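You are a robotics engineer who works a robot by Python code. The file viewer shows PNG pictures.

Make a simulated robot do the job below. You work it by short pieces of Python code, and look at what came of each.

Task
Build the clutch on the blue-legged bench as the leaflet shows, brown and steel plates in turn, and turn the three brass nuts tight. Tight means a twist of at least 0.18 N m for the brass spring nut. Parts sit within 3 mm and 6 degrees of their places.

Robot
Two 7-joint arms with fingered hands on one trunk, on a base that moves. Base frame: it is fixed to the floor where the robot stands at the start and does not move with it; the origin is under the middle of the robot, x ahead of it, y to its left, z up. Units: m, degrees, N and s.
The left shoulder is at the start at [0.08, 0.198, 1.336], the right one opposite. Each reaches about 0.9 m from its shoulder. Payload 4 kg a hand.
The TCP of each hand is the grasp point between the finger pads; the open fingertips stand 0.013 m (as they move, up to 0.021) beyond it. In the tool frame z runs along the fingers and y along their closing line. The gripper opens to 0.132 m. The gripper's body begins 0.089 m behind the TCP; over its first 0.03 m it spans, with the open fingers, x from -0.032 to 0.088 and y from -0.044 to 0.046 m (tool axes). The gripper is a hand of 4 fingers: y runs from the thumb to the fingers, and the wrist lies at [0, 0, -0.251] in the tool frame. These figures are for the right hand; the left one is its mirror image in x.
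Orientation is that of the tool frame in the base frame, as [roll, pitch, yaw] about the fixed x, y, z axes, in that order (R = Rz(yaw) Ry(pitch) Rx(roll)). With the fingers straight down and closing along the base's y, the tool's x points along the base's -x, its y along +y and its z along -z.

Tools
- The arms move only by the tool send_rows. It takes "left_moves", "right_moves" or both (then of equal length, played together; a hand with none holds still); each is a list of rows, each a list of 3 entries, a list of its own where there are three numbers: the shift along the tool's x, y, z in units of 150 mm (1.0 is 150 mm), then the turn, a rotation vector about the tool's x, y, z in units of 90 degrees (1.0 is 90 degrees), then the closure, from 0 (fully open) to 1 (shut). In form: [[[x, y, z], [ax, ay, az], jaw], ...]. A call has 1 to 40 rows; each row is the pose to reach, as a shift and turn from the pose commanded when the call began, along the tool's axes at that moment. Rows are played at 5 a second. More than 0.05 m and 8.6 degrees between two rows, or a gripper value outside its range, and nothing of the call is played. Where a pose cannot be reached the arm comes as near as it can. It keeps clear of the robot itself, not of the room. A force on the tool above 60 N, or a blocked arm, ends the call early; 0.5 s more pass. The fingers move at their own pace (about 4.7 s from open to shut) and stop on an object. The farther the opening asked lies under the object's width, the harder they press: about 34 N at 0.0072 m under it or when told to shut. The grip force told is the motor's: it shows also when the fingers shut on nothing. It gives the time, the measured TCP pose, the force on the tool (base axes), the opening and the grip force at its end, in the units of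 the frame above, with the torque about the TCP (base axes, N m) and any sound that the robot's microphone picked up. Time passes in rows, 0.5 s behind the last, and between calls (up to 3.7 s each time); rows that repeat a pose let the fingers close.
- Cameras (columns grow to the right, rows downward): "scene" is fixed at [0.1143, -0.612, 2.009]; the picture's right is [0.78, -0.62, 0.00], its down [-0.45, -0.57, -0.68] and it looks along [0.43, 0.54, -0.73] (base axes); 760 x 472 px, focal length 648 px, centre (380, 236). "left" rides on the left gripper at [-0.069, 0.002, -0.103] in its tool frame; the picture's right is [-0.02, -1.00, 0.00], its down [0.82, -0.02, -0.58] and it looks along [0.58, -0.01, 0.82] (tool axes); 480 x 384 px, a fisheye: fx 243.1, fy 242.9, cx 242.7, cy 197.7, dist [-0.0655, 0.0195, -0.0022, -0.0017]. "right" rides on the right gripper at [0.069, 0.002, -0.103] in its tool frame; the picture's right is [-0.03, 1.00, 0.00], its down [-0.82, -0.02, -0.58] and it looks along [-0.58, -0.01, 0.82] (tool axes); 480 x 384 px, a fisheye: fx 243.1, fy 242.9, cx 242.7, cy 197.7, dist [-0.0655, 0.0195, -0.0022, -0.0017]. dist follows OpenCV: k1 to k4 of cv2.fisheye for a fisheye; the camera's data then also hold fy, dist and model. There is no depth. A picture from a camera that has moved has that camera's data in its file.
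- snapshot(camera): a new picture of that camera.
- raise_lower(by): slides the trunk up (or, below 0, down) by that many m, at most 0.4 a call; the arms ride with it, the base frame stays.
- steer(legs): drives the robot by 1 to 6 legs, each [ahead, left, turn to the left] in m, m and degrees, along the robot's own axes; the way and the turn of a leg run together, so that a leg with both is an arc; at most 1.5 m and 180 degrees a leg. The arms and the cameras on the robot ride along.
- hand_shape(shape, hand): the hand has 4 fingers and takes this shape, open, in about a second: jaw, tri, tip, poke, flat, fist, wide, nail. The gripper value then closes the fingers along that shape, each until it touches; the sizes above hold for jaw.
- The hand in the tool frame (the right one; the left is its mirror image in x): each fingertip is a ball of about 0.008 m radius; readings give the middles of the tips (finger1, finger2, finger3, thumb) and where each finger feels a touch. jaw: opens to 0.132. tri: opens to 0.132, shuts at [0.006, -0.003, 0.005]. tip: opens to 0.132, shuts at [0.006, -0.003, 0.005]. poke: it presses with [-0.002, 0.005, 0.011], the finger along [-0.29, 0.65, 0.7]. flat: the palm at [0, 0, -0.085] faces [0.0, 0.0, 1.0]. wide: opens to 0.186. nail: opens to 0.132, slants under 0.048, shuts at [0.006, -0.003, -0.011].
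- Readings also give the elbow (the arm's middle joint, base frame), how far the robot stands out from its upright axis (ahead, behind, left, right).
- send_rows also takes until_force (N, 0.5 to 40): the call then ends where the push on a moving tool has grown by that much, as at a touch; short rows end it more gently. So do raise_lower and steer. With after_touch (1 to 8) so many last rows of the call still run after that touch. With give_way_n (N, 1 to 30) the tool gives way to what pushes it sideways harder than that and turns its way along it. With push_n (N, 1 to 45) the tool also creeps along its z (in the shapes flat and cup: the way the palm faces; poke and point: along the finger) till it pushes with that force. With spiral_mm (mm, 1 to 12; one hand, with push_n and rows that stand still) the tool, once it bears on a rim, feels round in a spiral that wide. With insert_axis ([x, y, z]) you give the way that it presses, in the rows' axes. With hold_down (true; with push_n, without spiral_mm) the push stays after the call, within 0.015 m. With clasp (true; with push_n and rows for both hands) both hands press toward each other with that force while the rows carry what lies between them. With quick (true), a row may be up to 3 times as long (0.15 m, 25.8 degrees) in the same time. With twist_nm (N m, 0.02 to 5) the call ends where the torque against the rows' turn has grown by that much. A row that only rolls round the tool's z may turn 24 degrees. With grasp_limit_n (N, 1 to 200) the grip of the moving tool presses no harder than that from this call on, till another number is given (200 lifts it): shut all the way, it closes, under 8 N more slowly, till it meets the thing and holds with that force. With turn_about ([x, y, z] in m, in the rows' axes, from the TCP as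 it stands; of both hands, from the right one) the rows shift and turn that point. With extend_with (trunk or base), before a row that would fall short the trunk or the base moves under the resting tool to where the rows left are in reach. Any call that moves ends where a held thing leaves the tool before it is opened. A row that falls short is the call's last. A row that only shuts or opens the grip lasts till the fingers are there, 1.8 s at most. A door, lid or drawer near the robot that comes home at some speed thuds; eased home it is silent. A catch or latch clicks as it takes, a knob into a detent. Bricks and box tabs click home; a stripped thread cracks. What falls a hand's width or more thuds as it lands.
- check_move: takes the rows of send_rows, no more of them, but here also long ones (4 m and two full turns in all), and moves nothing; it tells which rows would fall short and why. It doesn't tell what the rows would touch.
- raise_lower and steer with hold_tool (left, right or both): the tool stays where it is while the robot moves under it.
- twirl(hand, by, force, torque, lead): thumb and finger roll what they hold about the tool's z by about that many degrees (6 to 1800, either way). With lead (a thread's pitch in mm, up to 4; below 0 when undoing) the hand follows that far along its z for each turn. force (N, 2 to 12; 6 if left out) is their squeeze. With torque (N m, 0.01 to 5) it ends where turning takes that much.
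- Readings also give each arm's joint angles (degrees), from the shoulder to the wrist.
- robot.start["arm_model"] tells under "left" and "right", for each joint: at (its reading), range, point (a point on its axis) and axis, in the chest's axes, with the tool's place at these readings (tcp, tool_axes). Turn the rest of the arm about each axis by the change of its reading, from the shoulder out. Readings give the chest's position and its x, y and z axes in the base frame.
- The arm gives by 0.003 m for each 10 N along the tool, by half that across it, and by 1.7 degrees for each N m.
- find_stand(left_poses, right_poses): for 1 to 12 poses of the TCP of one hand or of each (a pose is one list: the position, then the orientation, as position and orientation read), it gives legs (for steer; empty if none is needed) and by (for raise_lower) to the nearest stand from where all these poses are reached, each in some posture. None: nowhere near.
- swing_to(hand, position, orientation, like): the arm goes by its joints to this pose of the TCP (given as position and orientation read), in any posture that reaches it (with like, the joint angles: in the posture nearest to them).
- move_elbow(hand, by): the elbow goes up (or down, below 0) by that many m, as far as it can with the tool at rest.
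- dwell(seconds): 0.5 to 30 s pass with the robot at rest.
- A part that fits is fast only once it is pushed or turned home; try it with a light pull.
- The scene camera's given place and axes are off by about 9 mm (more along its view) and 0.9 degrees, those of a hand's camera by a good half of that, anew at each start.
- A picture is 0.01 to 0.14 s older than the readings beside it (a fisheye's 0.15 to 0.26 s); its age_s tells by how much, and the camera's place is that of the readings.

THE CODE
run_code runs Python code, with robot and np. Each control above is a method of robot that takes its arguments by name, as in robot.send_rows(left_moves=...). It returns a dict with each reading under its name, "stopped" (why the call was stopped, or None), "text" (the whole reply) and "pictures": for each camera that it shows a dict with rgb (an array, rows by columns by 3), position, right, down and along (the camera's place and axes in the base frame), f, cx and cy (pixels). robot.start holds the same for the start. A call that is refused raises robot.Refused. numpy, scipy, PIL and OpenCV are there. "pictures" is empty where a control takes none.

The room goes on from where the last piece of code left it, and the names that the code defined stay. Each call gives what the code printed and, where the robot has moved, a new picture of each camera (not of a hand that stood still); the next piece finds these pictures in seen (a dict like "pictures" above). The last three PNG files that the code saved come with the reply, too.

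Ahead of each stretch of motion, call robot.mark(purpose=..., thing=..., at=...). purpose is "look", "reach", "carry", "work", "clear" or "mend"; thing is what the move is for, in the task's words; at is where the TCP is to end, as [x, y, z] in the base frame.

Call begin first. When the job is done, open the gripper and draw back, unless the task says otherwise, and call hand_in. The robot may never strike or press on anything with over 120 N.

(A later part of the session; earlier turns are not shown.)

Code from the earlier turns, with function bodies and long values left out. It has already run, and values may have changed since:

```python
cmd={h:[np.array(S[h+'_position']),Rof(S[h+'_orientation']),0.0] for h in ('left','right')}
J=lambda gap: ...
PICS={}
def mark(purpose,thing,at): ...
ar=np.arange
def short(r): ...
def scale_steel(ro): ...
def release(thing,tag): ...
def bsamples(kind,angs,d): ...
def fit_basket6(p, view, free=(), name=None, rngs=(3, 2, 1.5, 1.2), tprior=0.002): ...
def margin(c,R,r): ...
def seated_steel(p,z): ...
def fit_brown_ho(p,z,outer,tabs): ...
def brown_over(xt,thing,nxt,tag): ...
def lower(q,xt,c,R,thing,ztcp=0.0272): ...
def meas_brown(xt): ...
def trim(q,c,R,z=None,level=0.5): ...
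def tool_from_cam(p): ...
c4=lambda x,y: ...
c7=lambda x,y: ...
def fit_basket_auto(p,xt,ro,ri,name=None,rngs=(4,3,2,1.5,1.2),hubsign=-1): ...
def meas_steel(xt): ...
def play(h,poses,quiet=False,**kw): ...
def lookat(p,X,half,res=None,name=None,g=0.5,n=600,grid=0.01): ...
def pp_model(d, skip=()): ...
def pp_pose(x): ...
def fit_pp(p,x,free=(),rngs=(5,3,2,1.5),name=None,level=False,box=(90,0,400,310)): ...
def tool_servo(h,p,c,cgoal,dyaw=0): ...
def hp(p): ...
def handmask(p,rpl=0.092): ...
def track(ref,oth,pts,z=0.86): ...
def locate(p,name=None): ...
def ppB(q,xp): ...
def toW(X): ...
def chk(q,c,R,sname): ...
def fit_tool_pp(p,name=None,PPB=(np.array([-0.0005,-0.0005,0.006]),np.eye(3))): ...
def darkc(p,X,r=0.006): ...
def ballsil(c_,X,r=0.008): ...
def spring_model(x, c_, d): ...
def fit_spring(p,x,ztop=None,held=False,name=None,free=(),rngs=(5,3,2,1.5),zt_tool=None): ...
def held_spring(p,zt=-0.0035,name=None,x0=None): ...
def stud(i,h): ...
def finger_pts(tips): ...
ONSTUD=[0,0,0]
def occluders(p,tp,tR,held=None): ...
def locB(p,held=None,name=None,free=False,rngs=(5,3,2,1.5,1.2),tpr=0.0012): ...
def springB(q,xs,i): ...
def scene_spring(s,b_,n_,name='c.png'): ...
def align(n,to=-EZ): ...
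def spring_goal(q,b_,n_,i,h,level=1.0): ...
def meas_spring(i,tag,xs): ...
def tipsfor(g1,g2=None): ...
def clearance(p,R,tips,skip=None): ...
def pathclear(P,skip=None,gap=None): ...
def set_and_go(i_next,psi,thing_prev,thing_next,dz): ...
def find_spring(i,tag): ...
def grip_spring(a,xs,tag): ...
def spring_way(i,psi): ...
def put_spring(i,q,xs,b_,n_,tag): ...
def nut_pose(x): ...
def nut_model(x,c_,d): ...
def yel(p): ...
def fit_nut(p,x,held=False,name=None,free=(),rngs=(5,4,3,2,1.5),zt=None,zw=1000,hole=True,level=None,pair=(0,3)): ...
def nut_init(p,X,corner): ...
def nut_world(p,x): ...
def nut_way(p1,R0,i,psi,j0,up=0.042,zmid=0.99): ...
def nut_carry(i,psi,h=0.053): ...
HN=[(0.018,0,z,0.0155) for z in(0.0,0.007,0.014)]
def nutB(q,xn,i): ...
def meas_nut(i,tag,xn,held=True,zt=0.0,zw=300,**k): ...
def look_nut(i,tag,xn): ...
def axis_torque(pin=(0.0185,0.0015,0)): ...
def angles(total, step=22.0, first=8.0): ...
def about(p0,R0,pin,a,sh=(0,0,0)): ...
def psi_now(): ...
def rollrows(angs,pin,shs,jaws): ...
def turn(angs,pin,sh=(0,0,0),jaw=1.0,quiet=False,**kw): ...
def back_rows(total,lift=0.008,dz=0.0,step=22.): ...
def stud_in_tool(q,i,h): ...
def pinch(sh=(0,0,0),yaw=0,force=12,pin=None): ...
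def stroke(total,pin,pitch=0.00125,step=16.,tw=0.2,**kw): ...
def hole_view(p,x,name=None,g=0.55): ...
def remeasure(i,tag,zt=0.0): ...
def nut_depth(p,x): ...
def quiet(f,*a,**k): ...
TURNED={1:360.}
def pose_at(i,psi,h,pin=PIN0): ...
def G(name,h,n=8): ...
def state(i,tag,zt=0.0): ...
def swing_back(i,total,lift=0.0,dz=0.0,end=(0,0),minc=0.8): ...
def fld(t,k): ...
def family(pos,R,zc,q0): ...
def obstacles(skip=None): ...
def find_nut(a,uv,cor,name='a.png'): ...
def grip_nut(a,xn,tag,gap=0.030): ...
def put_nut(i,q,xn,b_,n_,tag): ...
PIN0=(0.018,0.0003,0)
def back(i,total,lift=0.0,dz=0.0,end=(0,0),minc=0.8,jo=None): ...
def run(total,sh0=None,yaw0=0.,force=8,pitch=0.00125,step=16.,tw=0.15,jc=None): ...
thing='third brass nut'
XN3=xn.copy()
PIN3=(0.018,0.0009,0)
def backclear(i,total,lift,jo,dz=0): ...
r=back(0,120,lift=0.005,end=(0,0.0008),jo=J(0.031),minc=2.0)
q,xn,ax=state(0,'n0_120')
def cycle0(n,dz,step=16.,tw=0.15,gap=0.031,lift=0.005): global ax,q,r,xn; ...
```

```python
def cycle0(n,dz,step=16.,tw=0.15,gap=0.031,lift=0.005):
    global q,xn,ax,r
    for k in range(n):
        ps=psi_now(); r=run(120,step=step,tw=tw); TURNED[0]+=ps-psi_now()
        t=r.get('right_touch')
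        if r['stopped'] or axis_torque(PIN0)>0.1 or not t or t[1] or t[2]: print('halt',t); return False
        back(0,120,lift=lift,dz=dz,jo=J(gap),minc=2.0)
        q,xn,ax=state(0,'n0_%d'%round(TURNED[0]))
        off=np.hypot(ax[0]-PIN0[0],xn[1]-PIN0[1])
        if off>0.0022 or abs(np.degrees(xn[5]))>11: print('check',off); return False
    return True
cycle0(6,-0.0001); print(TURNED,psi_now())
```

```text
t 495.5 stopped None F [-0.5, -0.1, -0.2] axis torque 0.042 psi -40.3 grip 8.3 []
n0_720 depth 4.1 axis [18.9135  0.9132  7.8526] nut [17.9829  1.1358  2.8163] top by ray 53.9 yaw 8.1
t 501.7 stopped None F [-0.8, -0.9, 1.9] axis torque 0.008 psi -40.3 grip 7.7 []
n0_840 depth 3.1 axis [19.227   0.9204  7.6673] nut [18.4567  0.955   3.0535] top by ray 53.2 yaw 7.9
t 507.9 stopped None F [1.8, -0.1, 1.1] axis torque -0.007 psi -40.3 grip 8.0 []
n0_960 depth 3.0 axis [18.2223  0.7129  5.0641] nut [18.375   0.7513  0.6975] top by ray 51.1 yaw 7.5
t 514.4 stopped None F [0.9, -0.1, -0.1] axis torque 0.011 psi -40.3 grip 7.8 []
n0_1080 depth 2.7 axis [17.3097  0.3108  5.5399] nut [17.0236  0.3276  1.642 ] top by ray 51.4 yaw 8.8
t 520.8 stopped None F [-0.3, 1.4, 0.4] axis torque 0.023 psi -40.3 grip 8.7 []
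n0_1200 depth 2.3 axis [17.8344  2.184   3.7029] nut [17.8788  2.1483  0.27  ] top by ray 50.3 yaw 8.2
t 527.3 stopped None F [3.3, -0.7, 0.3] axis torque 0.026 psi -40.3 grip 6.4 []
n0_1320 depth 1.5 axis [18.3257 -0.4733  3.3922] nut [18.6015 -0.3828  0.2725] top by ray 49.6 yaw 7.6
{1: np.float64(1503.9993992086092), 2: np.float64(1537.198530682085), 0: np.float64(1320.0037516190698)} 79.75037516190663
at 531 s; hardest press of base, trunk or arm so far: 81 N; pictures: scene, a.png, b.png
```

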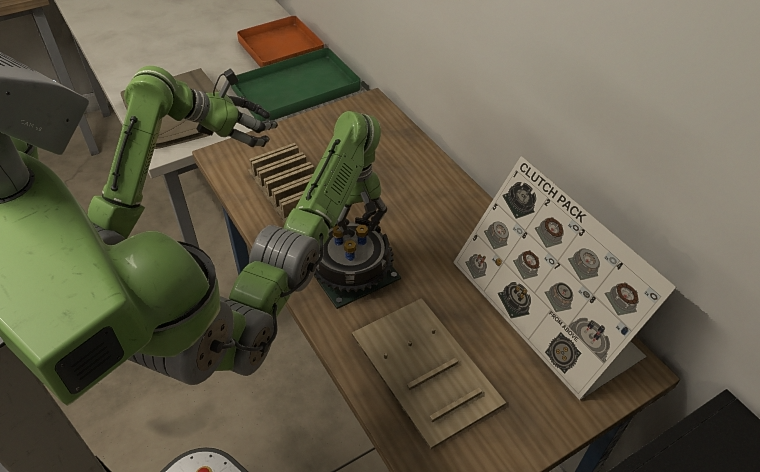

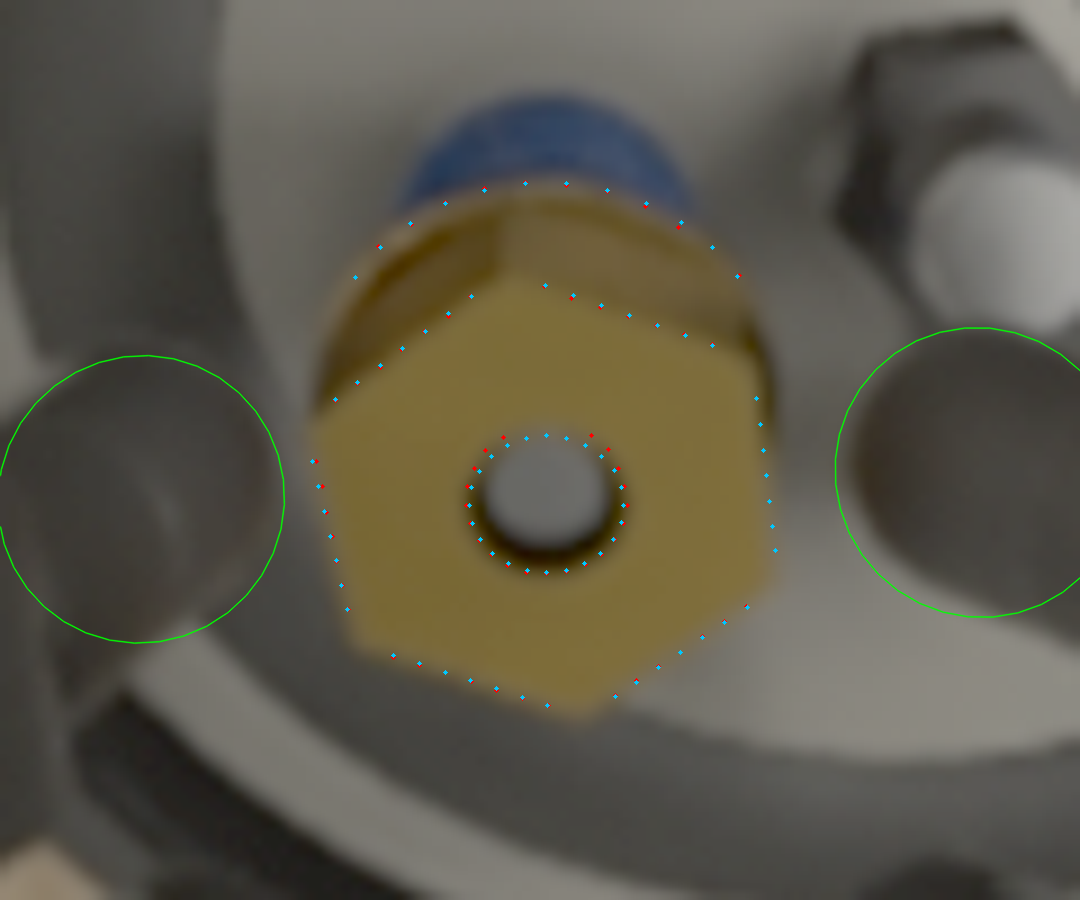

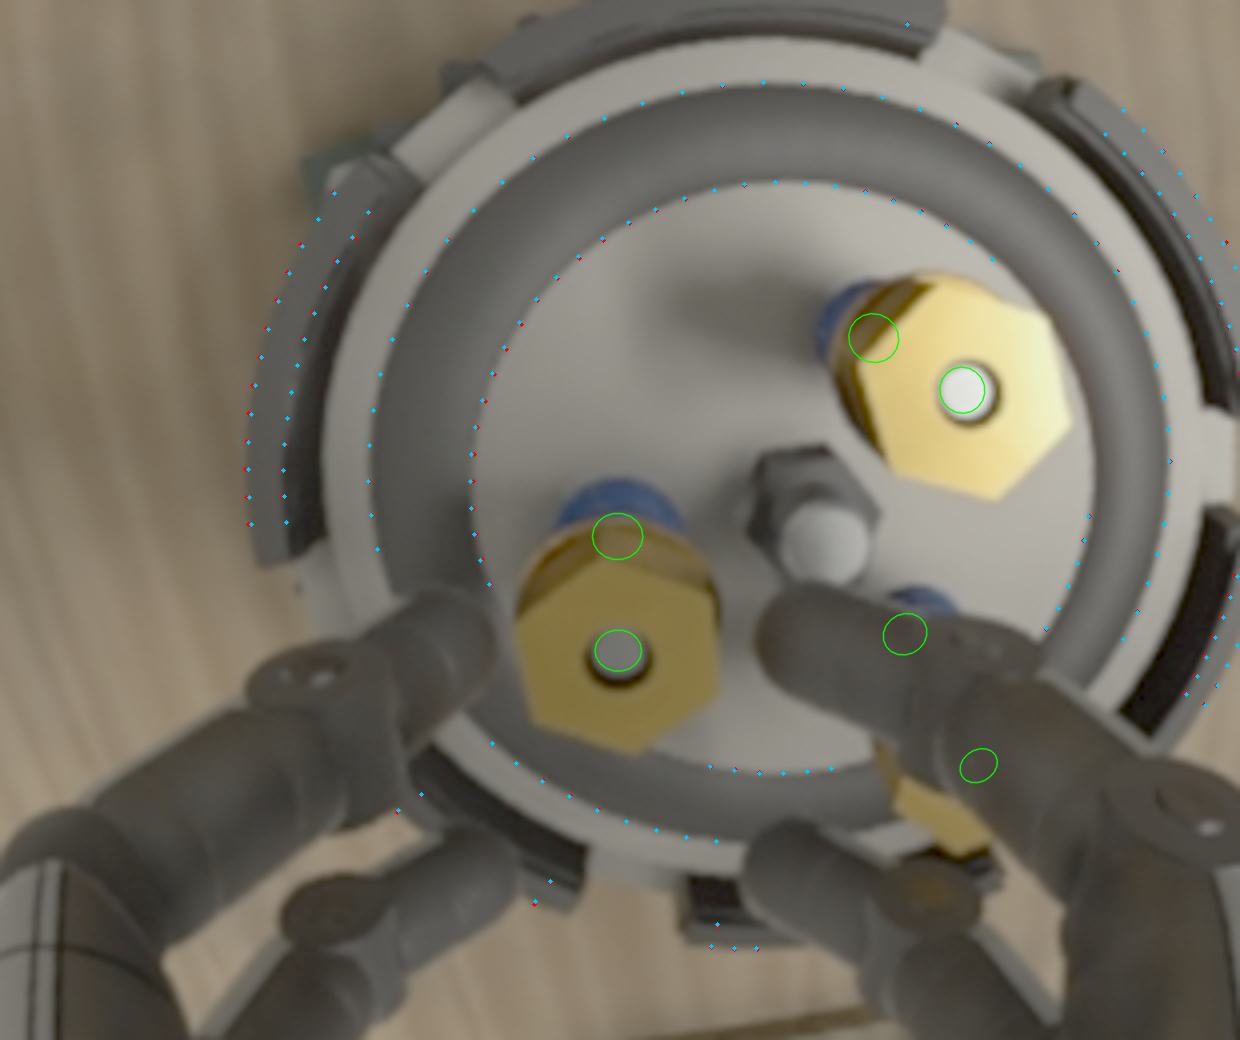

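```python
ps=psi_now(); r=run(120,step=8.4,tw=0.13); TURNED[0]+=ps-psi_now()
print(r.get('right_touch'),TURNED[0])
q,xn,ax=state(0,'n0_%de'%round(TURNED[0]))
```

```text
t 535.7 stopped None F [-0.5, 1.2, -0.2] axis torque 0.048 psi -40.3 grip 1.8 []
[[0.0172, 0.0123, 0.006], None, None, [0.0199, -0.0121, 0.0055]] 1440.0041267809768
n0_1440e depth 1.6 axis [18.2354  0.6241  3.7278] nut [17.9881  0.8198  0.9394] top by ray 50.3 yaw 9.5
at 536 s; hardest press of base, trunk or arm so far: 81 N; pictures: scene, right, a.png, b.png
```

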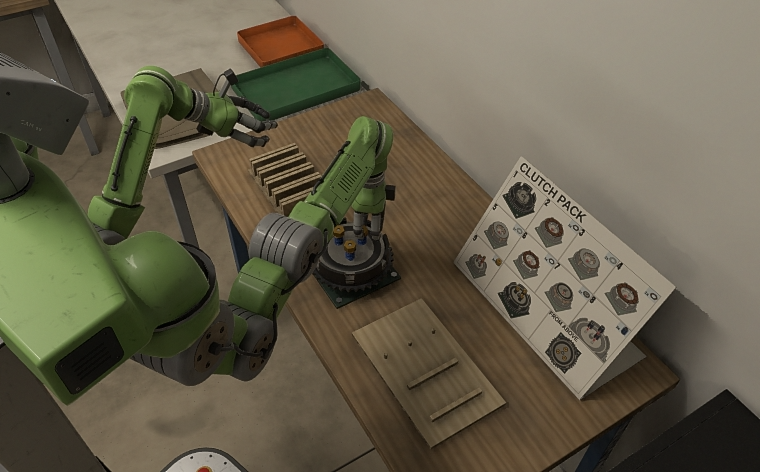

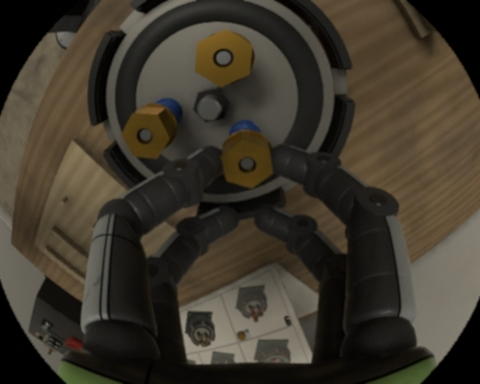

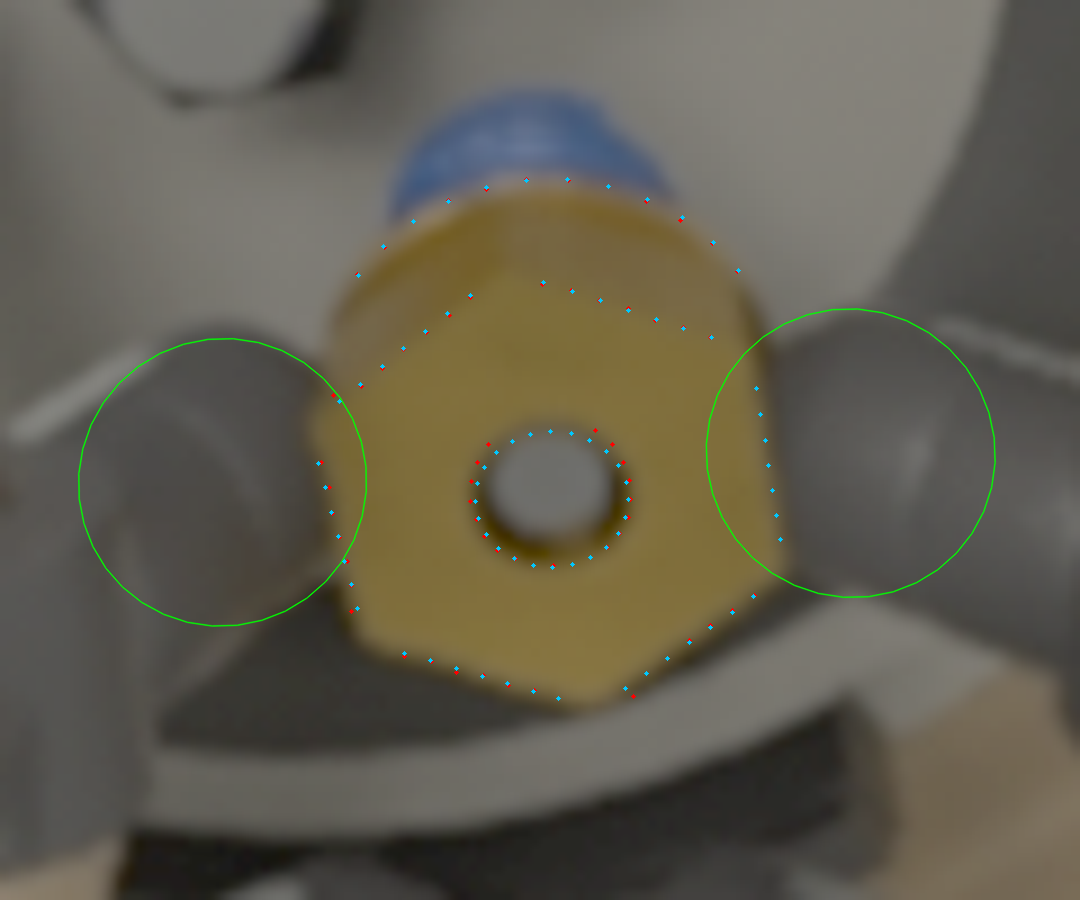

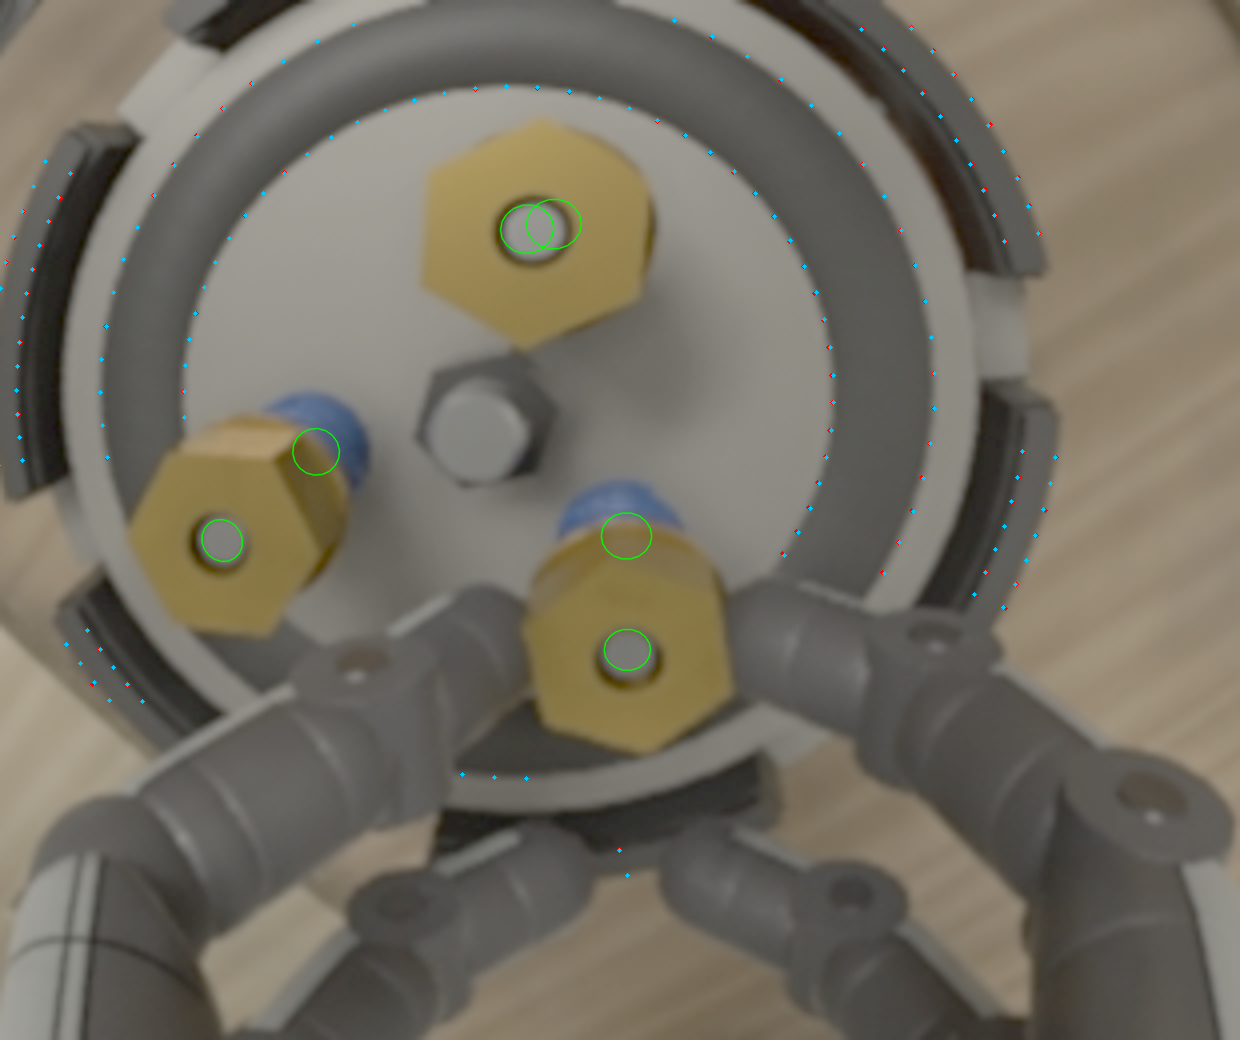

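```python
back(0,70,dz=0.0015,jo=J(0.031),minc=2.0)
q,xn,ax=state(0,'n0_f0')
sh=np.array([0.5*(ax[0]+xn[0])-PIN0[0],xn[1]-PIN0[1]-0.0002,0]); print(sh*1e3)
assert np.linalg.norm(sh)<0.0025 and abs(np.degrees(xn[5]))<5
pinch(sh if np.linalg.norm(sh)>0.001 else (0,0,0),0,22)
p0,R0,_=cmd['right']
print(pathclear([(*about(p0,R0,PIN0,a),1.0) for a in np.arange(0,70,3.)],['stud0','sp0','nut0'],gap=(0.02,0.0)))
ps=psi_now(); r=turn(np.arange(3.,67,3),PIN0,quiet=True,twist_nm=0.27); TURNED[0]+=ps-psi_now(); print(ps-psi_now(), r['right_ft_torque'],r.get('right_touch'))
q,xn,ax=state(0,'n0_f1')
```

```text
n0_f0 depth 1.3 axis [18.8591 -1.8734  2.0895] nut [18.4653 -0.7918 -1.3559] top by ray 51.2 yaw 3.1
[ 0.6622 -1.2918  0.    ]
(np.float64(5.2), 'nut2')
t 545.5 stopped None F [-0.6, 2.6, -0.1] axis torque 0.026 psi -36.3 grip 21.9 []
66.00024061239755 [-0.03, -0.06, 0.0] [[0.0182, 0.0123, 0.005], None, None, [0.0181, -0.011, 0.004]]
n0_f1 depth 1.3 axis [17.9604  0.8085  1.1935] nut [17.7289  1.0158 -1.2934] top by ray 49.9 yaw 0.6
at 545 s; hardest press of base, trunk or arm so far: 81 N; pictures: scene, right, a.png, b.png
```

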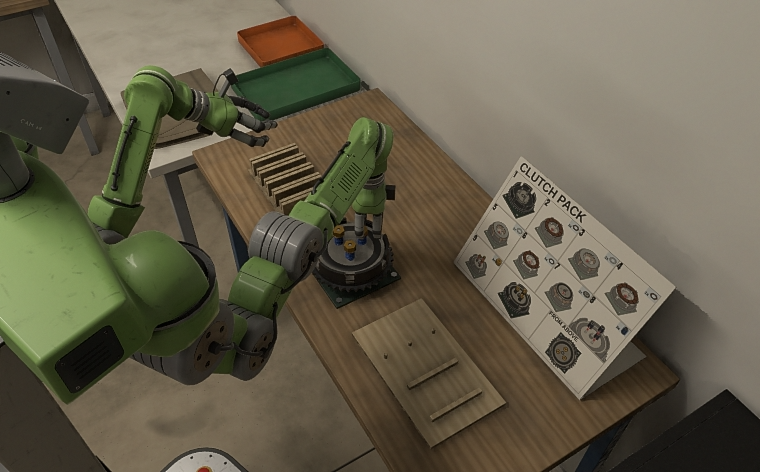

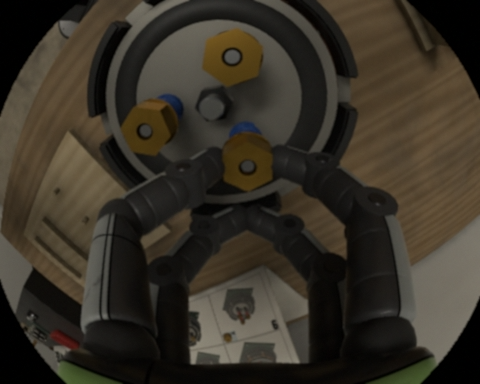

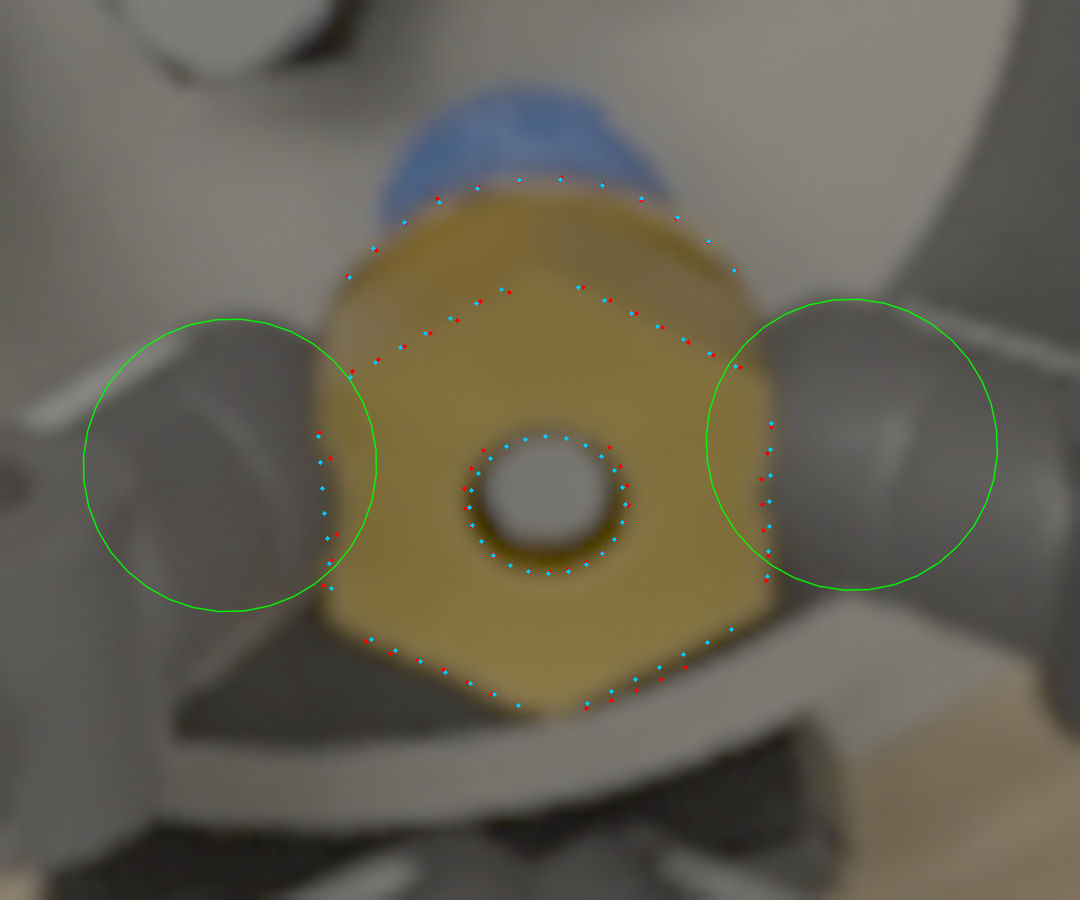

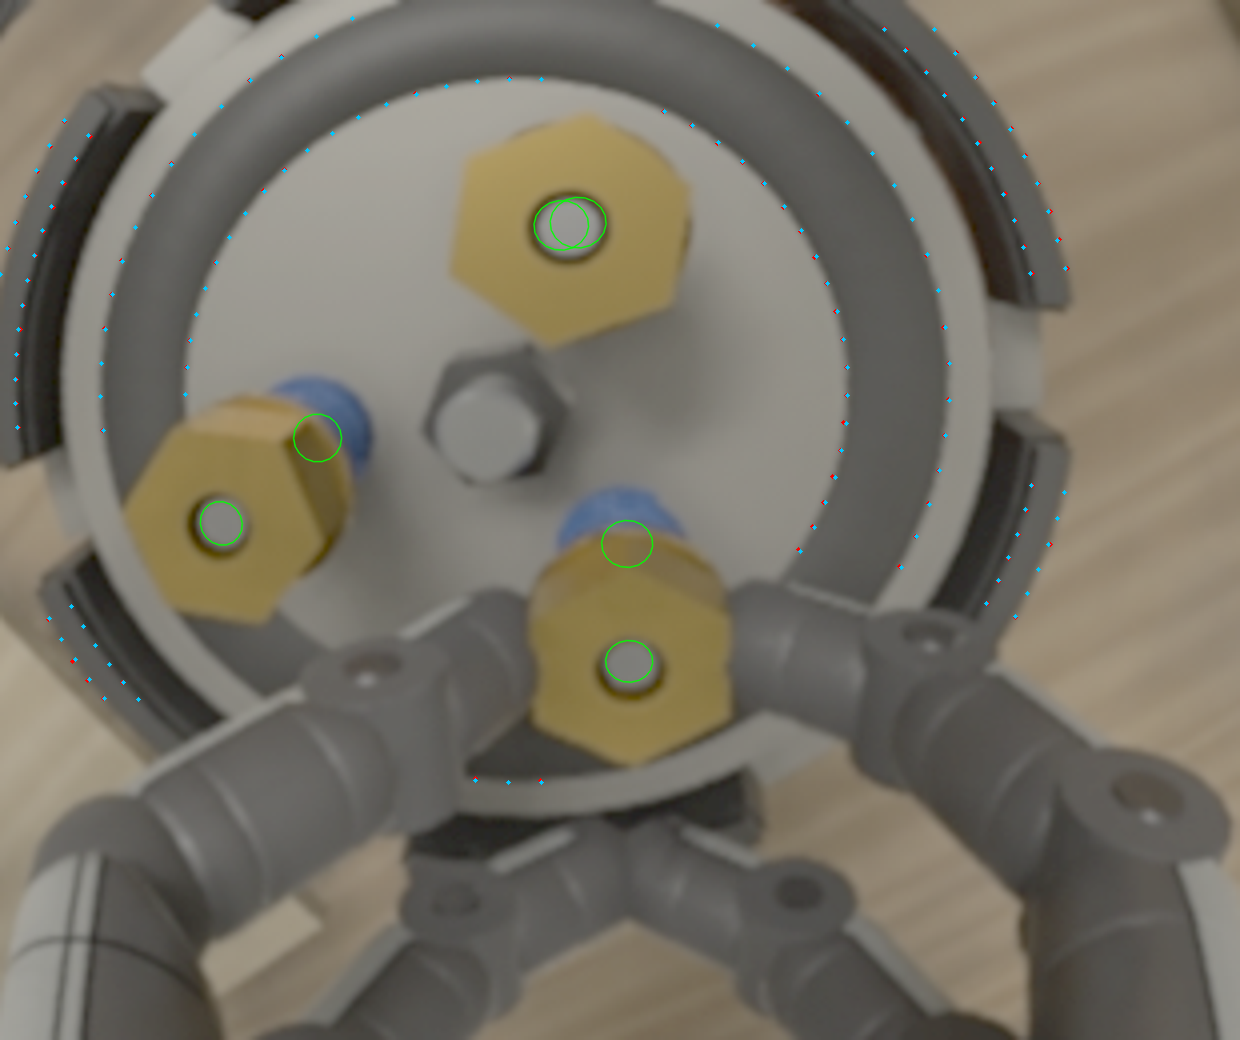

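```python
def firm(bk,tag,tot=60):
    global q,xn,ax,r
    back(0,bk,jo=J(0.031),minc=2.0)
    q,xn,ax=state(0,tag+'a')
    sh=np.array([0.5*(ax[0]+xn[0])-PIN0[0],xn[1]-PIN0[1]-0.0002,0]); print(sh*1e3)
    assert np.linalg.norm(sh)<0.0028 and abs(np.degrees(xn[5]))<6
    pinch(0.7*sh if np.linalg.norm(sh)>0.0015 else (0,0,0),0,22)
    p0,R0,_=cmd['right']
    cl=pathclear([(*about(p0,R0,PIN0,a),1.0) for a in np.arange(0,tot+1,3.)],['stud0','sp0','nut0'],gap=(0.02,0.0)); assert cl[0]>3,cl
    ps=psi_now(); r=turn(np.arange(3.,tot+1,3),PIN0,quiet=True,twist_nm=0.27); TURNED[0]+=ps-psi_now(); print(ps-psi_now(), r['right_ft_torque'],r.get('right_touch'))
    q,xn,ax=state(0,tag+'b')
firm(62,'n0_g')
```

```text
n0_ga depth 1.1 axis [16.3506  1.8975  1.6949] nut [16.6946  1.822  -1.418 ] top by ray 49.5 yaw 0.2
[-1.4774  1.322   0.    ]
t 557.0 stopped None F [-3.5, 0.4, 0.5] axis torque 0.203 psi -34.3 grip 22.3 []
60.000217443316075 [-0.03, -0.03, 0.24] [[0.0179, 0.0124, 0.0035], None, None, [0.0184, -0.0107, 0.0037]]
n0_gb depth 1.1 axis [18.7492  1.0328  1.5461] nut [18.3376  0.798  -1.2431] top by ray 50.6 yaw 4.3
at 557 s; hardest press of base, trunk or arm so far: 81 N; pictures: scene, a.png, b.png
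```

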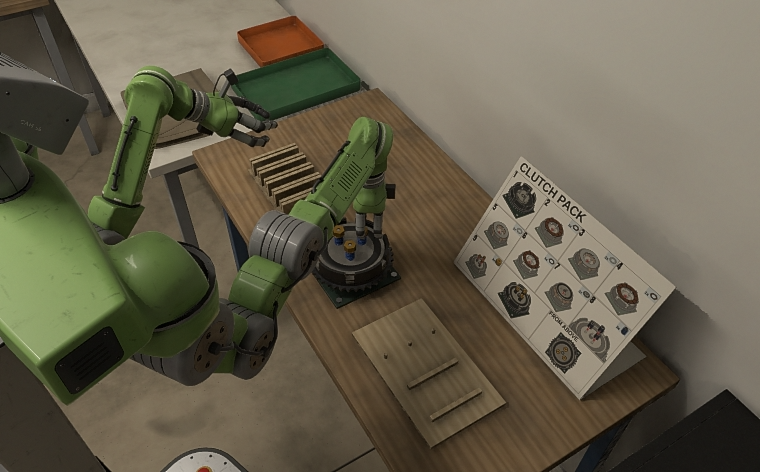

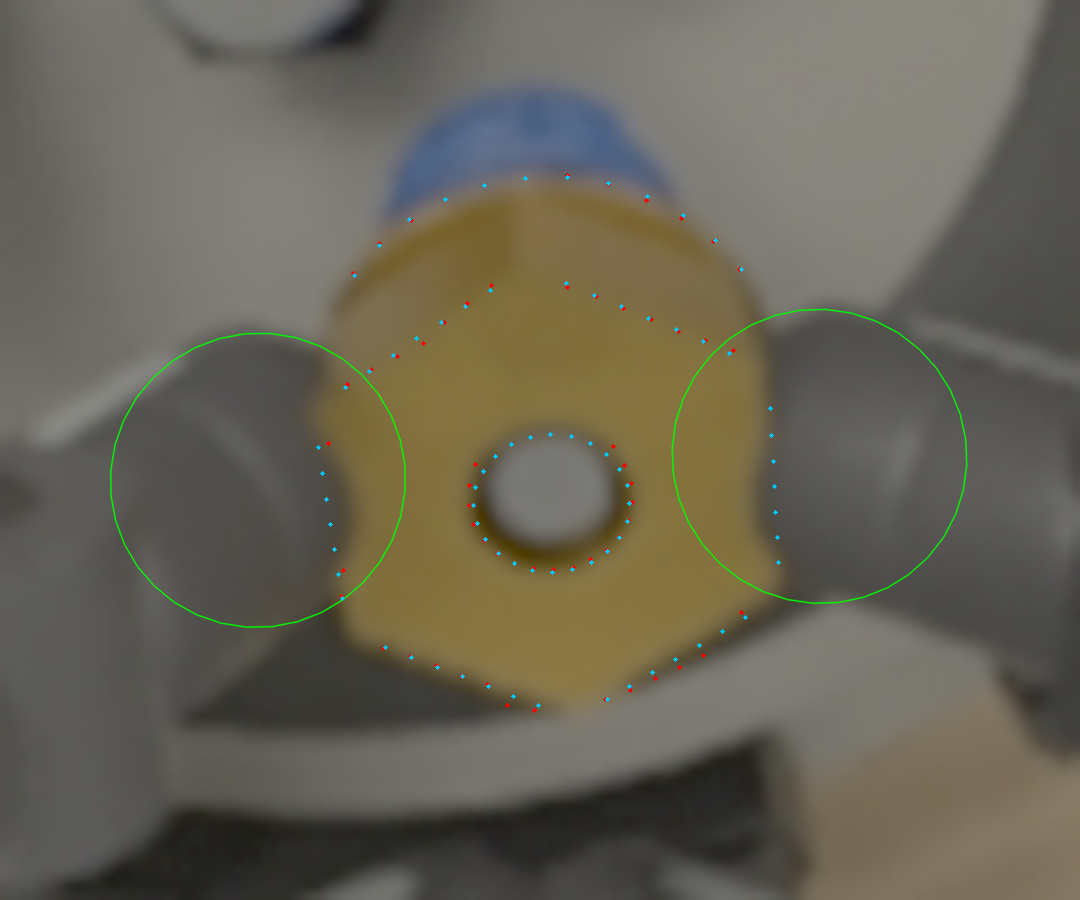

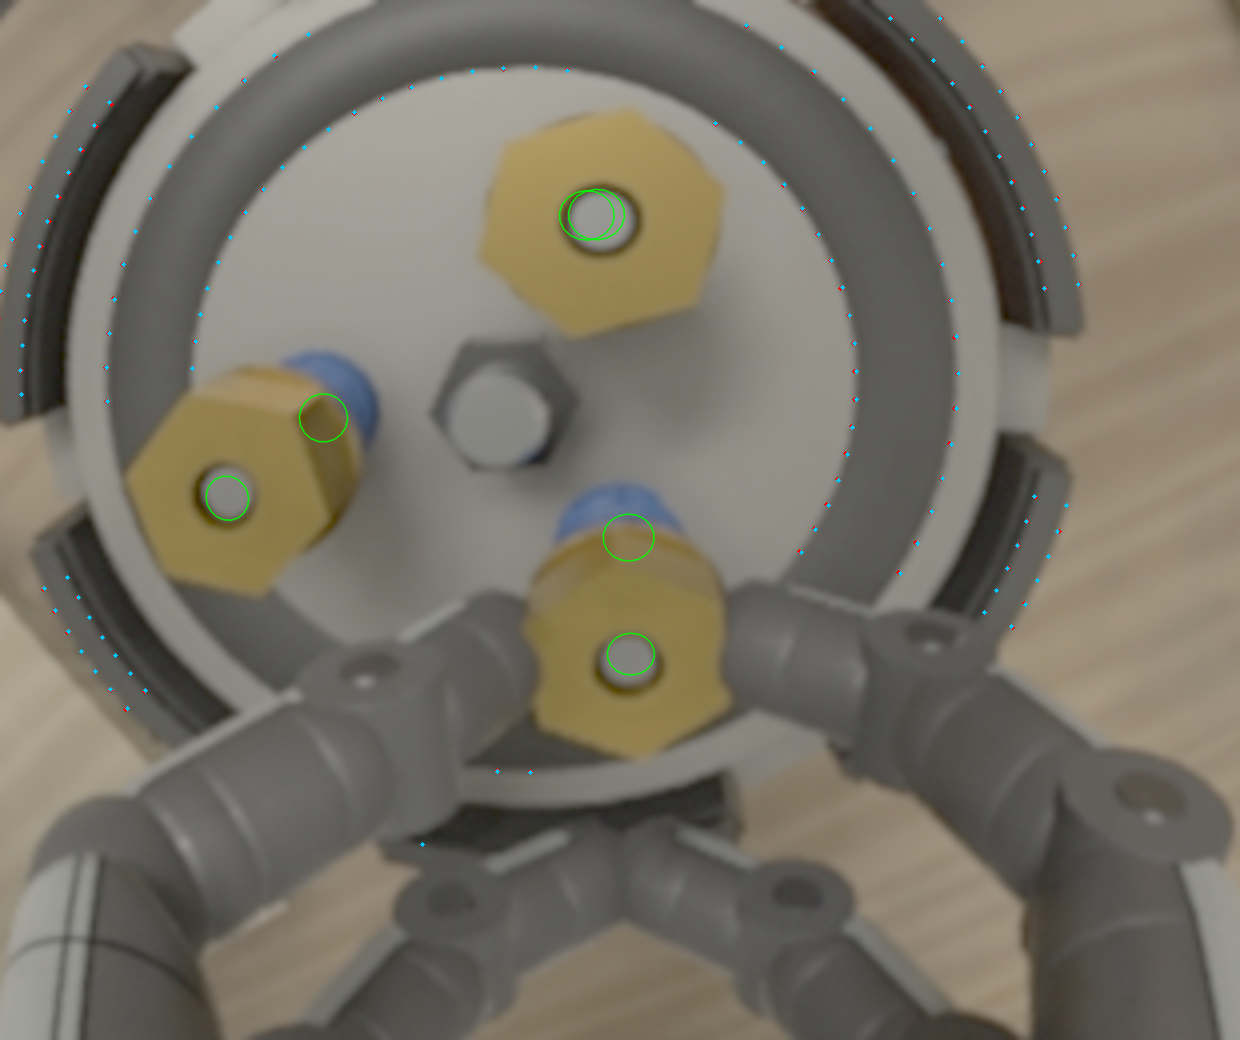

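```python
back(0,65,jo=J(0.031),minc=2.0)
q,xn,ax=state(0,'n0_ha')
sh=np.array([0.5*(ax[0]+xn[0])-PIN0[0],xn[1]-PIN0[1]-0.0002,0]); print(sh*1e3)
assert np.linalg.norm(sh)<0.003 and abs(np.degrees(xn[5]))<6
r=pinch(0.7*sh if np.linalg.norm(sh)>0.0015 else (0,0,0),0,22); print(axis_torque(PIN0))
q,xn,ax=state(0,'n0_hb')
ps=psi_now(); r=turn(np.arange(2.5,33,2.5),PIN0,quiet=True,twist_nm=0.35); TURNED[0]+=ps-psi_now(); print(ps-psi_now(), r['right_ft_torque'],r.get('right_touch'))
q,xn,ax=state(0,'n0_hc')
```

```text
n0_ha depth 0.7 axis [18.8268  1.1736  2.9009] nut [19.0012  1.4567 -0.3683] top by ray 49.9 yaw 4.8
[0.914  0.9567 0.    ]
0.03174133353263467
n0_hb depth 0.9 axis [18.3394  1.5577  2.5052] nut [18.2835  1.4978  0.1977] top by ray 49.4 yaw 1.2
t 566.1 stopped stopped in row 13 (right hand): the torque grew by the amount asked; the commanded pose is now the measured one F [0.9, -1.7, -0.8] axis torque 0.291 psi 2.4 grip 22.0 []
28.30023147789047 [-0.02, 0.01, 0.32] [[0.0171, 0.0138, 0.0036], None, None, [0.0177, -0.0109, 0.0038]]
n0_hc depth 1.2 axis [18.0015  0.9951  2.3363] nut [17.9248  1.416   0.041 ] top by ray 49.4 yaw 14.8
at 566 s; hardest press of base, trunk or arm so far: 81 N; pictures: scene, right, a.png, b.png
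```

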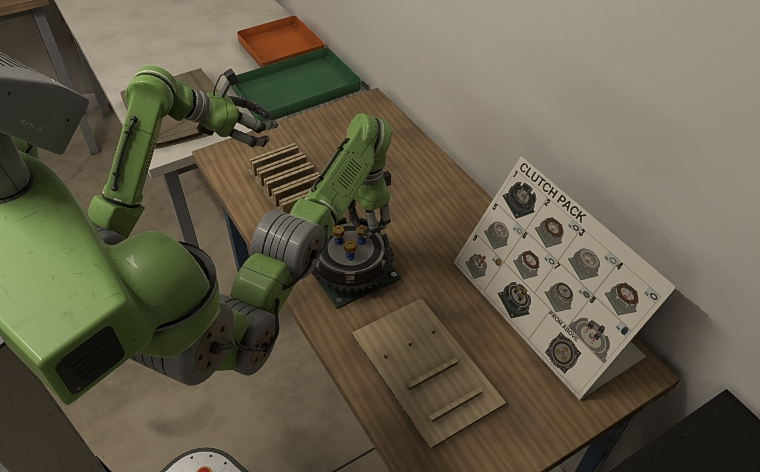

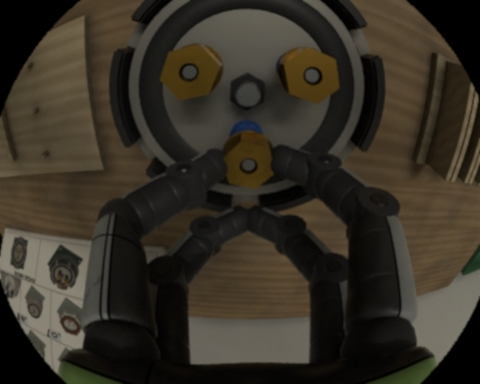

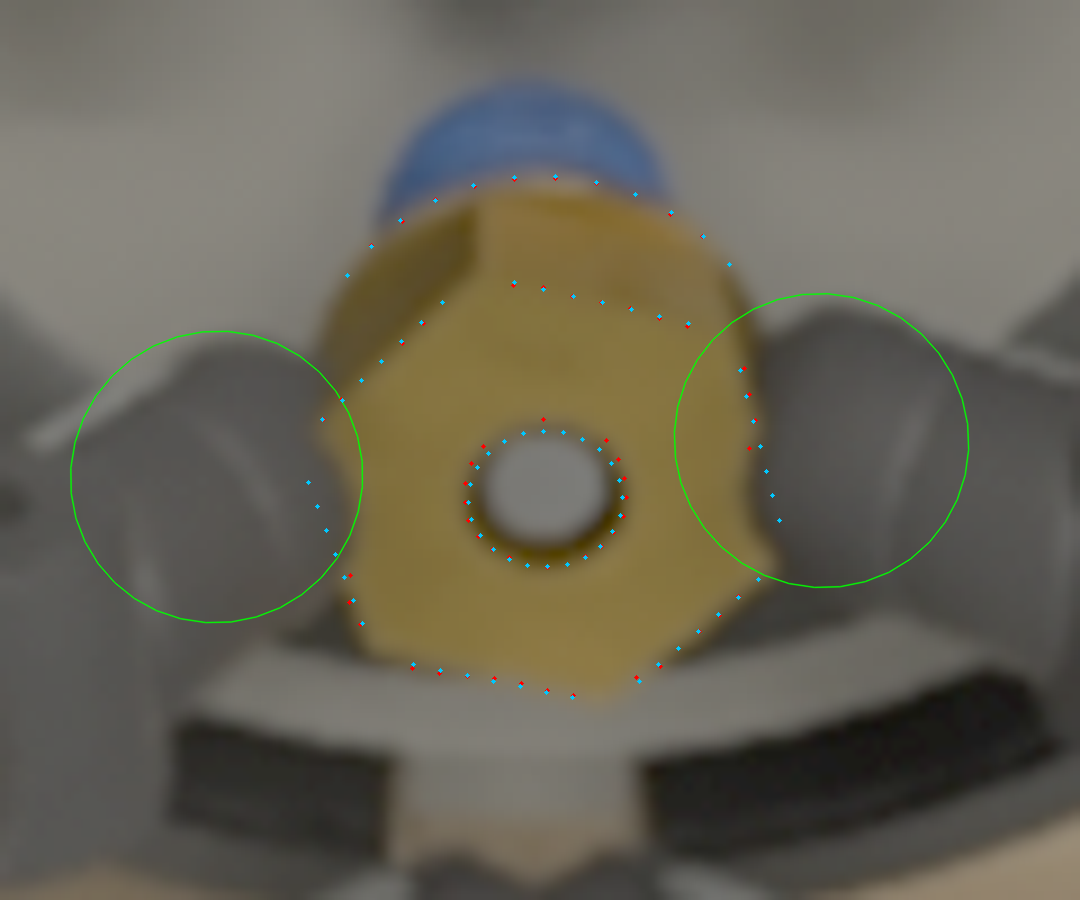

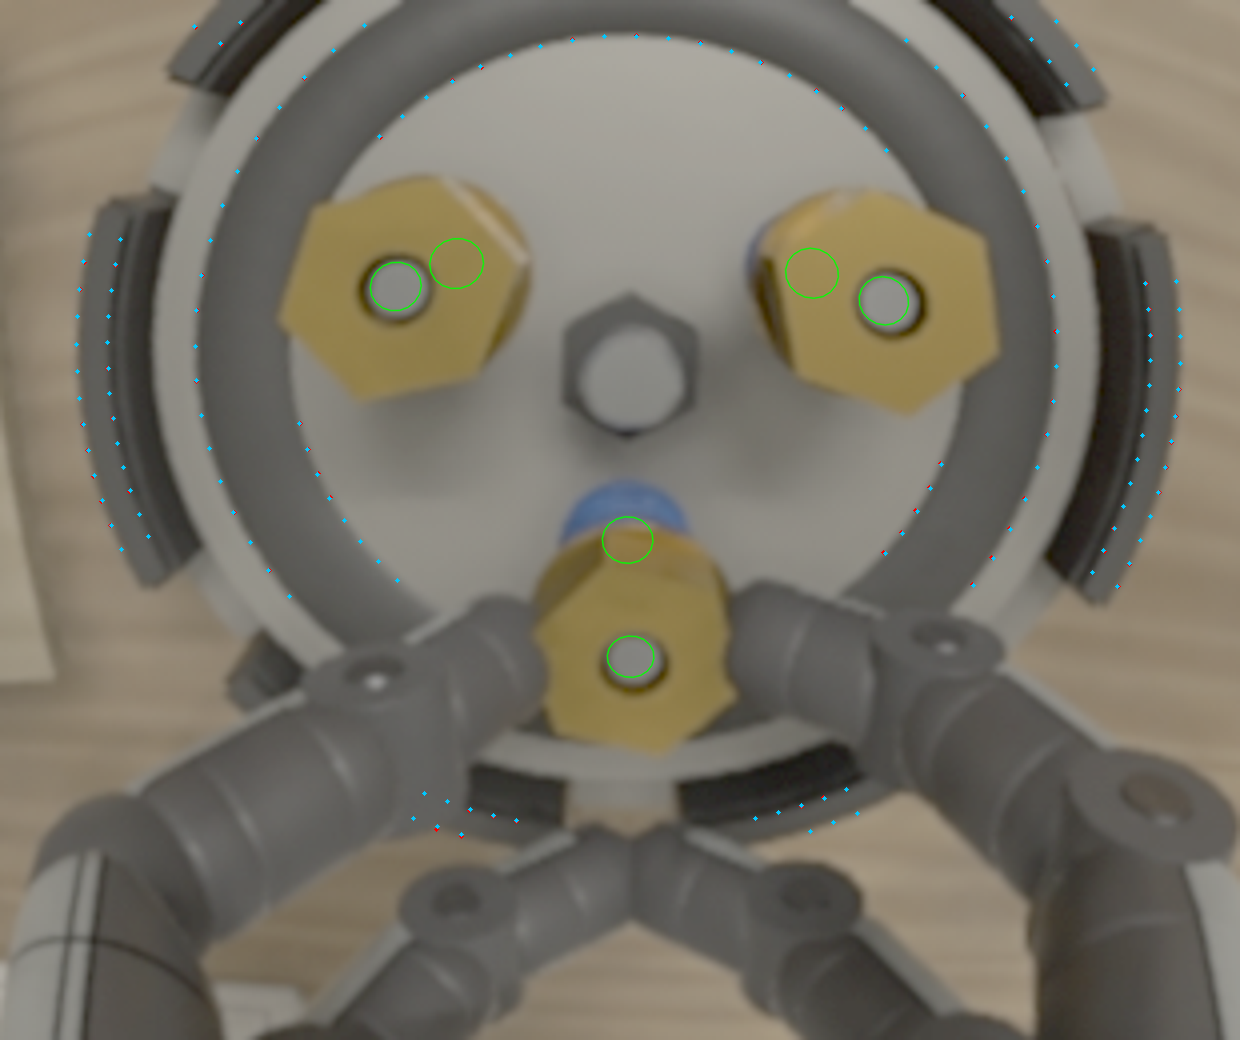

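```python
ONSTUD[0]=2
print([k for k in PICS if k.startswith('Rn')][:80])
def corner(tag,i):
    a=PICS[tag]; q=quiet(locB,a,HN,'b.png'); c=stud_in_tool(q,i,0.0492); best=[]
    import io,contextlib,re
    for y0 in range(-30,30,10):
        buf=io.StringIO()
        try:
            with contextlib.redirect_stdout(buf):
                x=fit_nut(a,np.r_[c,0,0,np.radians(y0)],zt=c[2],zw=1000,held=False,name='c.png'); nutB(q,x,i)
        except Exception as e: continue
        t=buf.getvalue(); rms=float(re.search(r'rms ([\d.]+)',t).group(1)); sil=re.search(r"'sil': (\d+)",t); az_=float(re.search(r'corner az (-?[\d.]+)',t).group(1))
        best.append((-(int(sil.group(1)) if sil else 0),rms,az_))
    print(tag,i,sorted(best)[:3])
for tag,i in [('Rn2_t2',2),('Rn0_hc',2),('Rn2_300',1),('Rn2_t2',1),('Rn0_hc',1),('Rn0_gb',0),('Rn0_hc',0)]: corner(tag,i)
```

```text
['Rn1', 'Rn2', 'Rn3', 'Rn4', 'Rn5', 'Rn6', 'Rn7', 'Rn8', 'Rn9', 'Rn10', 'Rn11', 'Rn12', 'Rn130', 'Rn131', 'Rn132', 'Rn140', 'Rn141', 'Rn150', 'Rn151', 'Rn152', 'Rn2_300', 'Rn2_420', 'Rn2_540', 'Rn2_660', 'Rn2_780', 'Rn2_900', 'Rn2_1020', 'Rn2_1140', 'Rn2_1260', 'Rn2_1260b', 'Rn2_1379', 'Rn2_1499', 'Rn2_seat', 'Rn2_sq', 'Rn2_t1', 'Rn2_t2', 'Rn3h', 'Rn3g', 'Rn3c', 'Rn3o', 'Rn3o2', 'Rn3p', 'Rn3pd', 'Rn3s1', 'Rn0_120', 'Rn0_240', 'Rn0_360', 'Rn0_480', 'Rn0_600', 'Rn0_720', 'Rn0_840', 'Rn0_960', 'Rn0_1080', 'Rn0_1200', 'Rn0_1320', 'Rn0_1440e', 'Rn0_f0', 'Rn0_f1', 'Rn0_ga', 'Rn0_gb', 'Rn0_ha', 'Rn0_hb', 'Rn0_hc']
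Rn2_t2 2 [(-20, 0.31, 39.4), (-20, 0.33, 39.2), (-20, 0.33, 39.2)]
Rn0_hc 2 [(-21, 0.25, 39.5), (-21, 0.25, 39.5), (-21, 0.25, 39.5)]
Rn2_300 1 [(-21, 0.34, 13.0), (-21, 0.34, 13.0), (-21, 0.34, 13.0)]
Rn2_t2 1 [(-28, 0.31, 13.0), (-28, 0.32, 12.9), (-28, 0.32, 12.9)]
Rn0_hc 1 [(-28, 0.38, 14.0), (-28, 0.38, 14.1), (-28, 0.38, 14.2)]
Rn0_gb 0 [(-15, 0.44, 30.9), (-15, 0.44, 31.0), (-15, 0.45, 31.0)]
Rn0_hc 0 [(-18, 0.41, 20.5), (-16, 0.35, 17.3), (-16, 0.35, 17.3)]
at 566 s; hardest press of base, trunk or arm so far: 81 N; pictures: b.png, c.png
```

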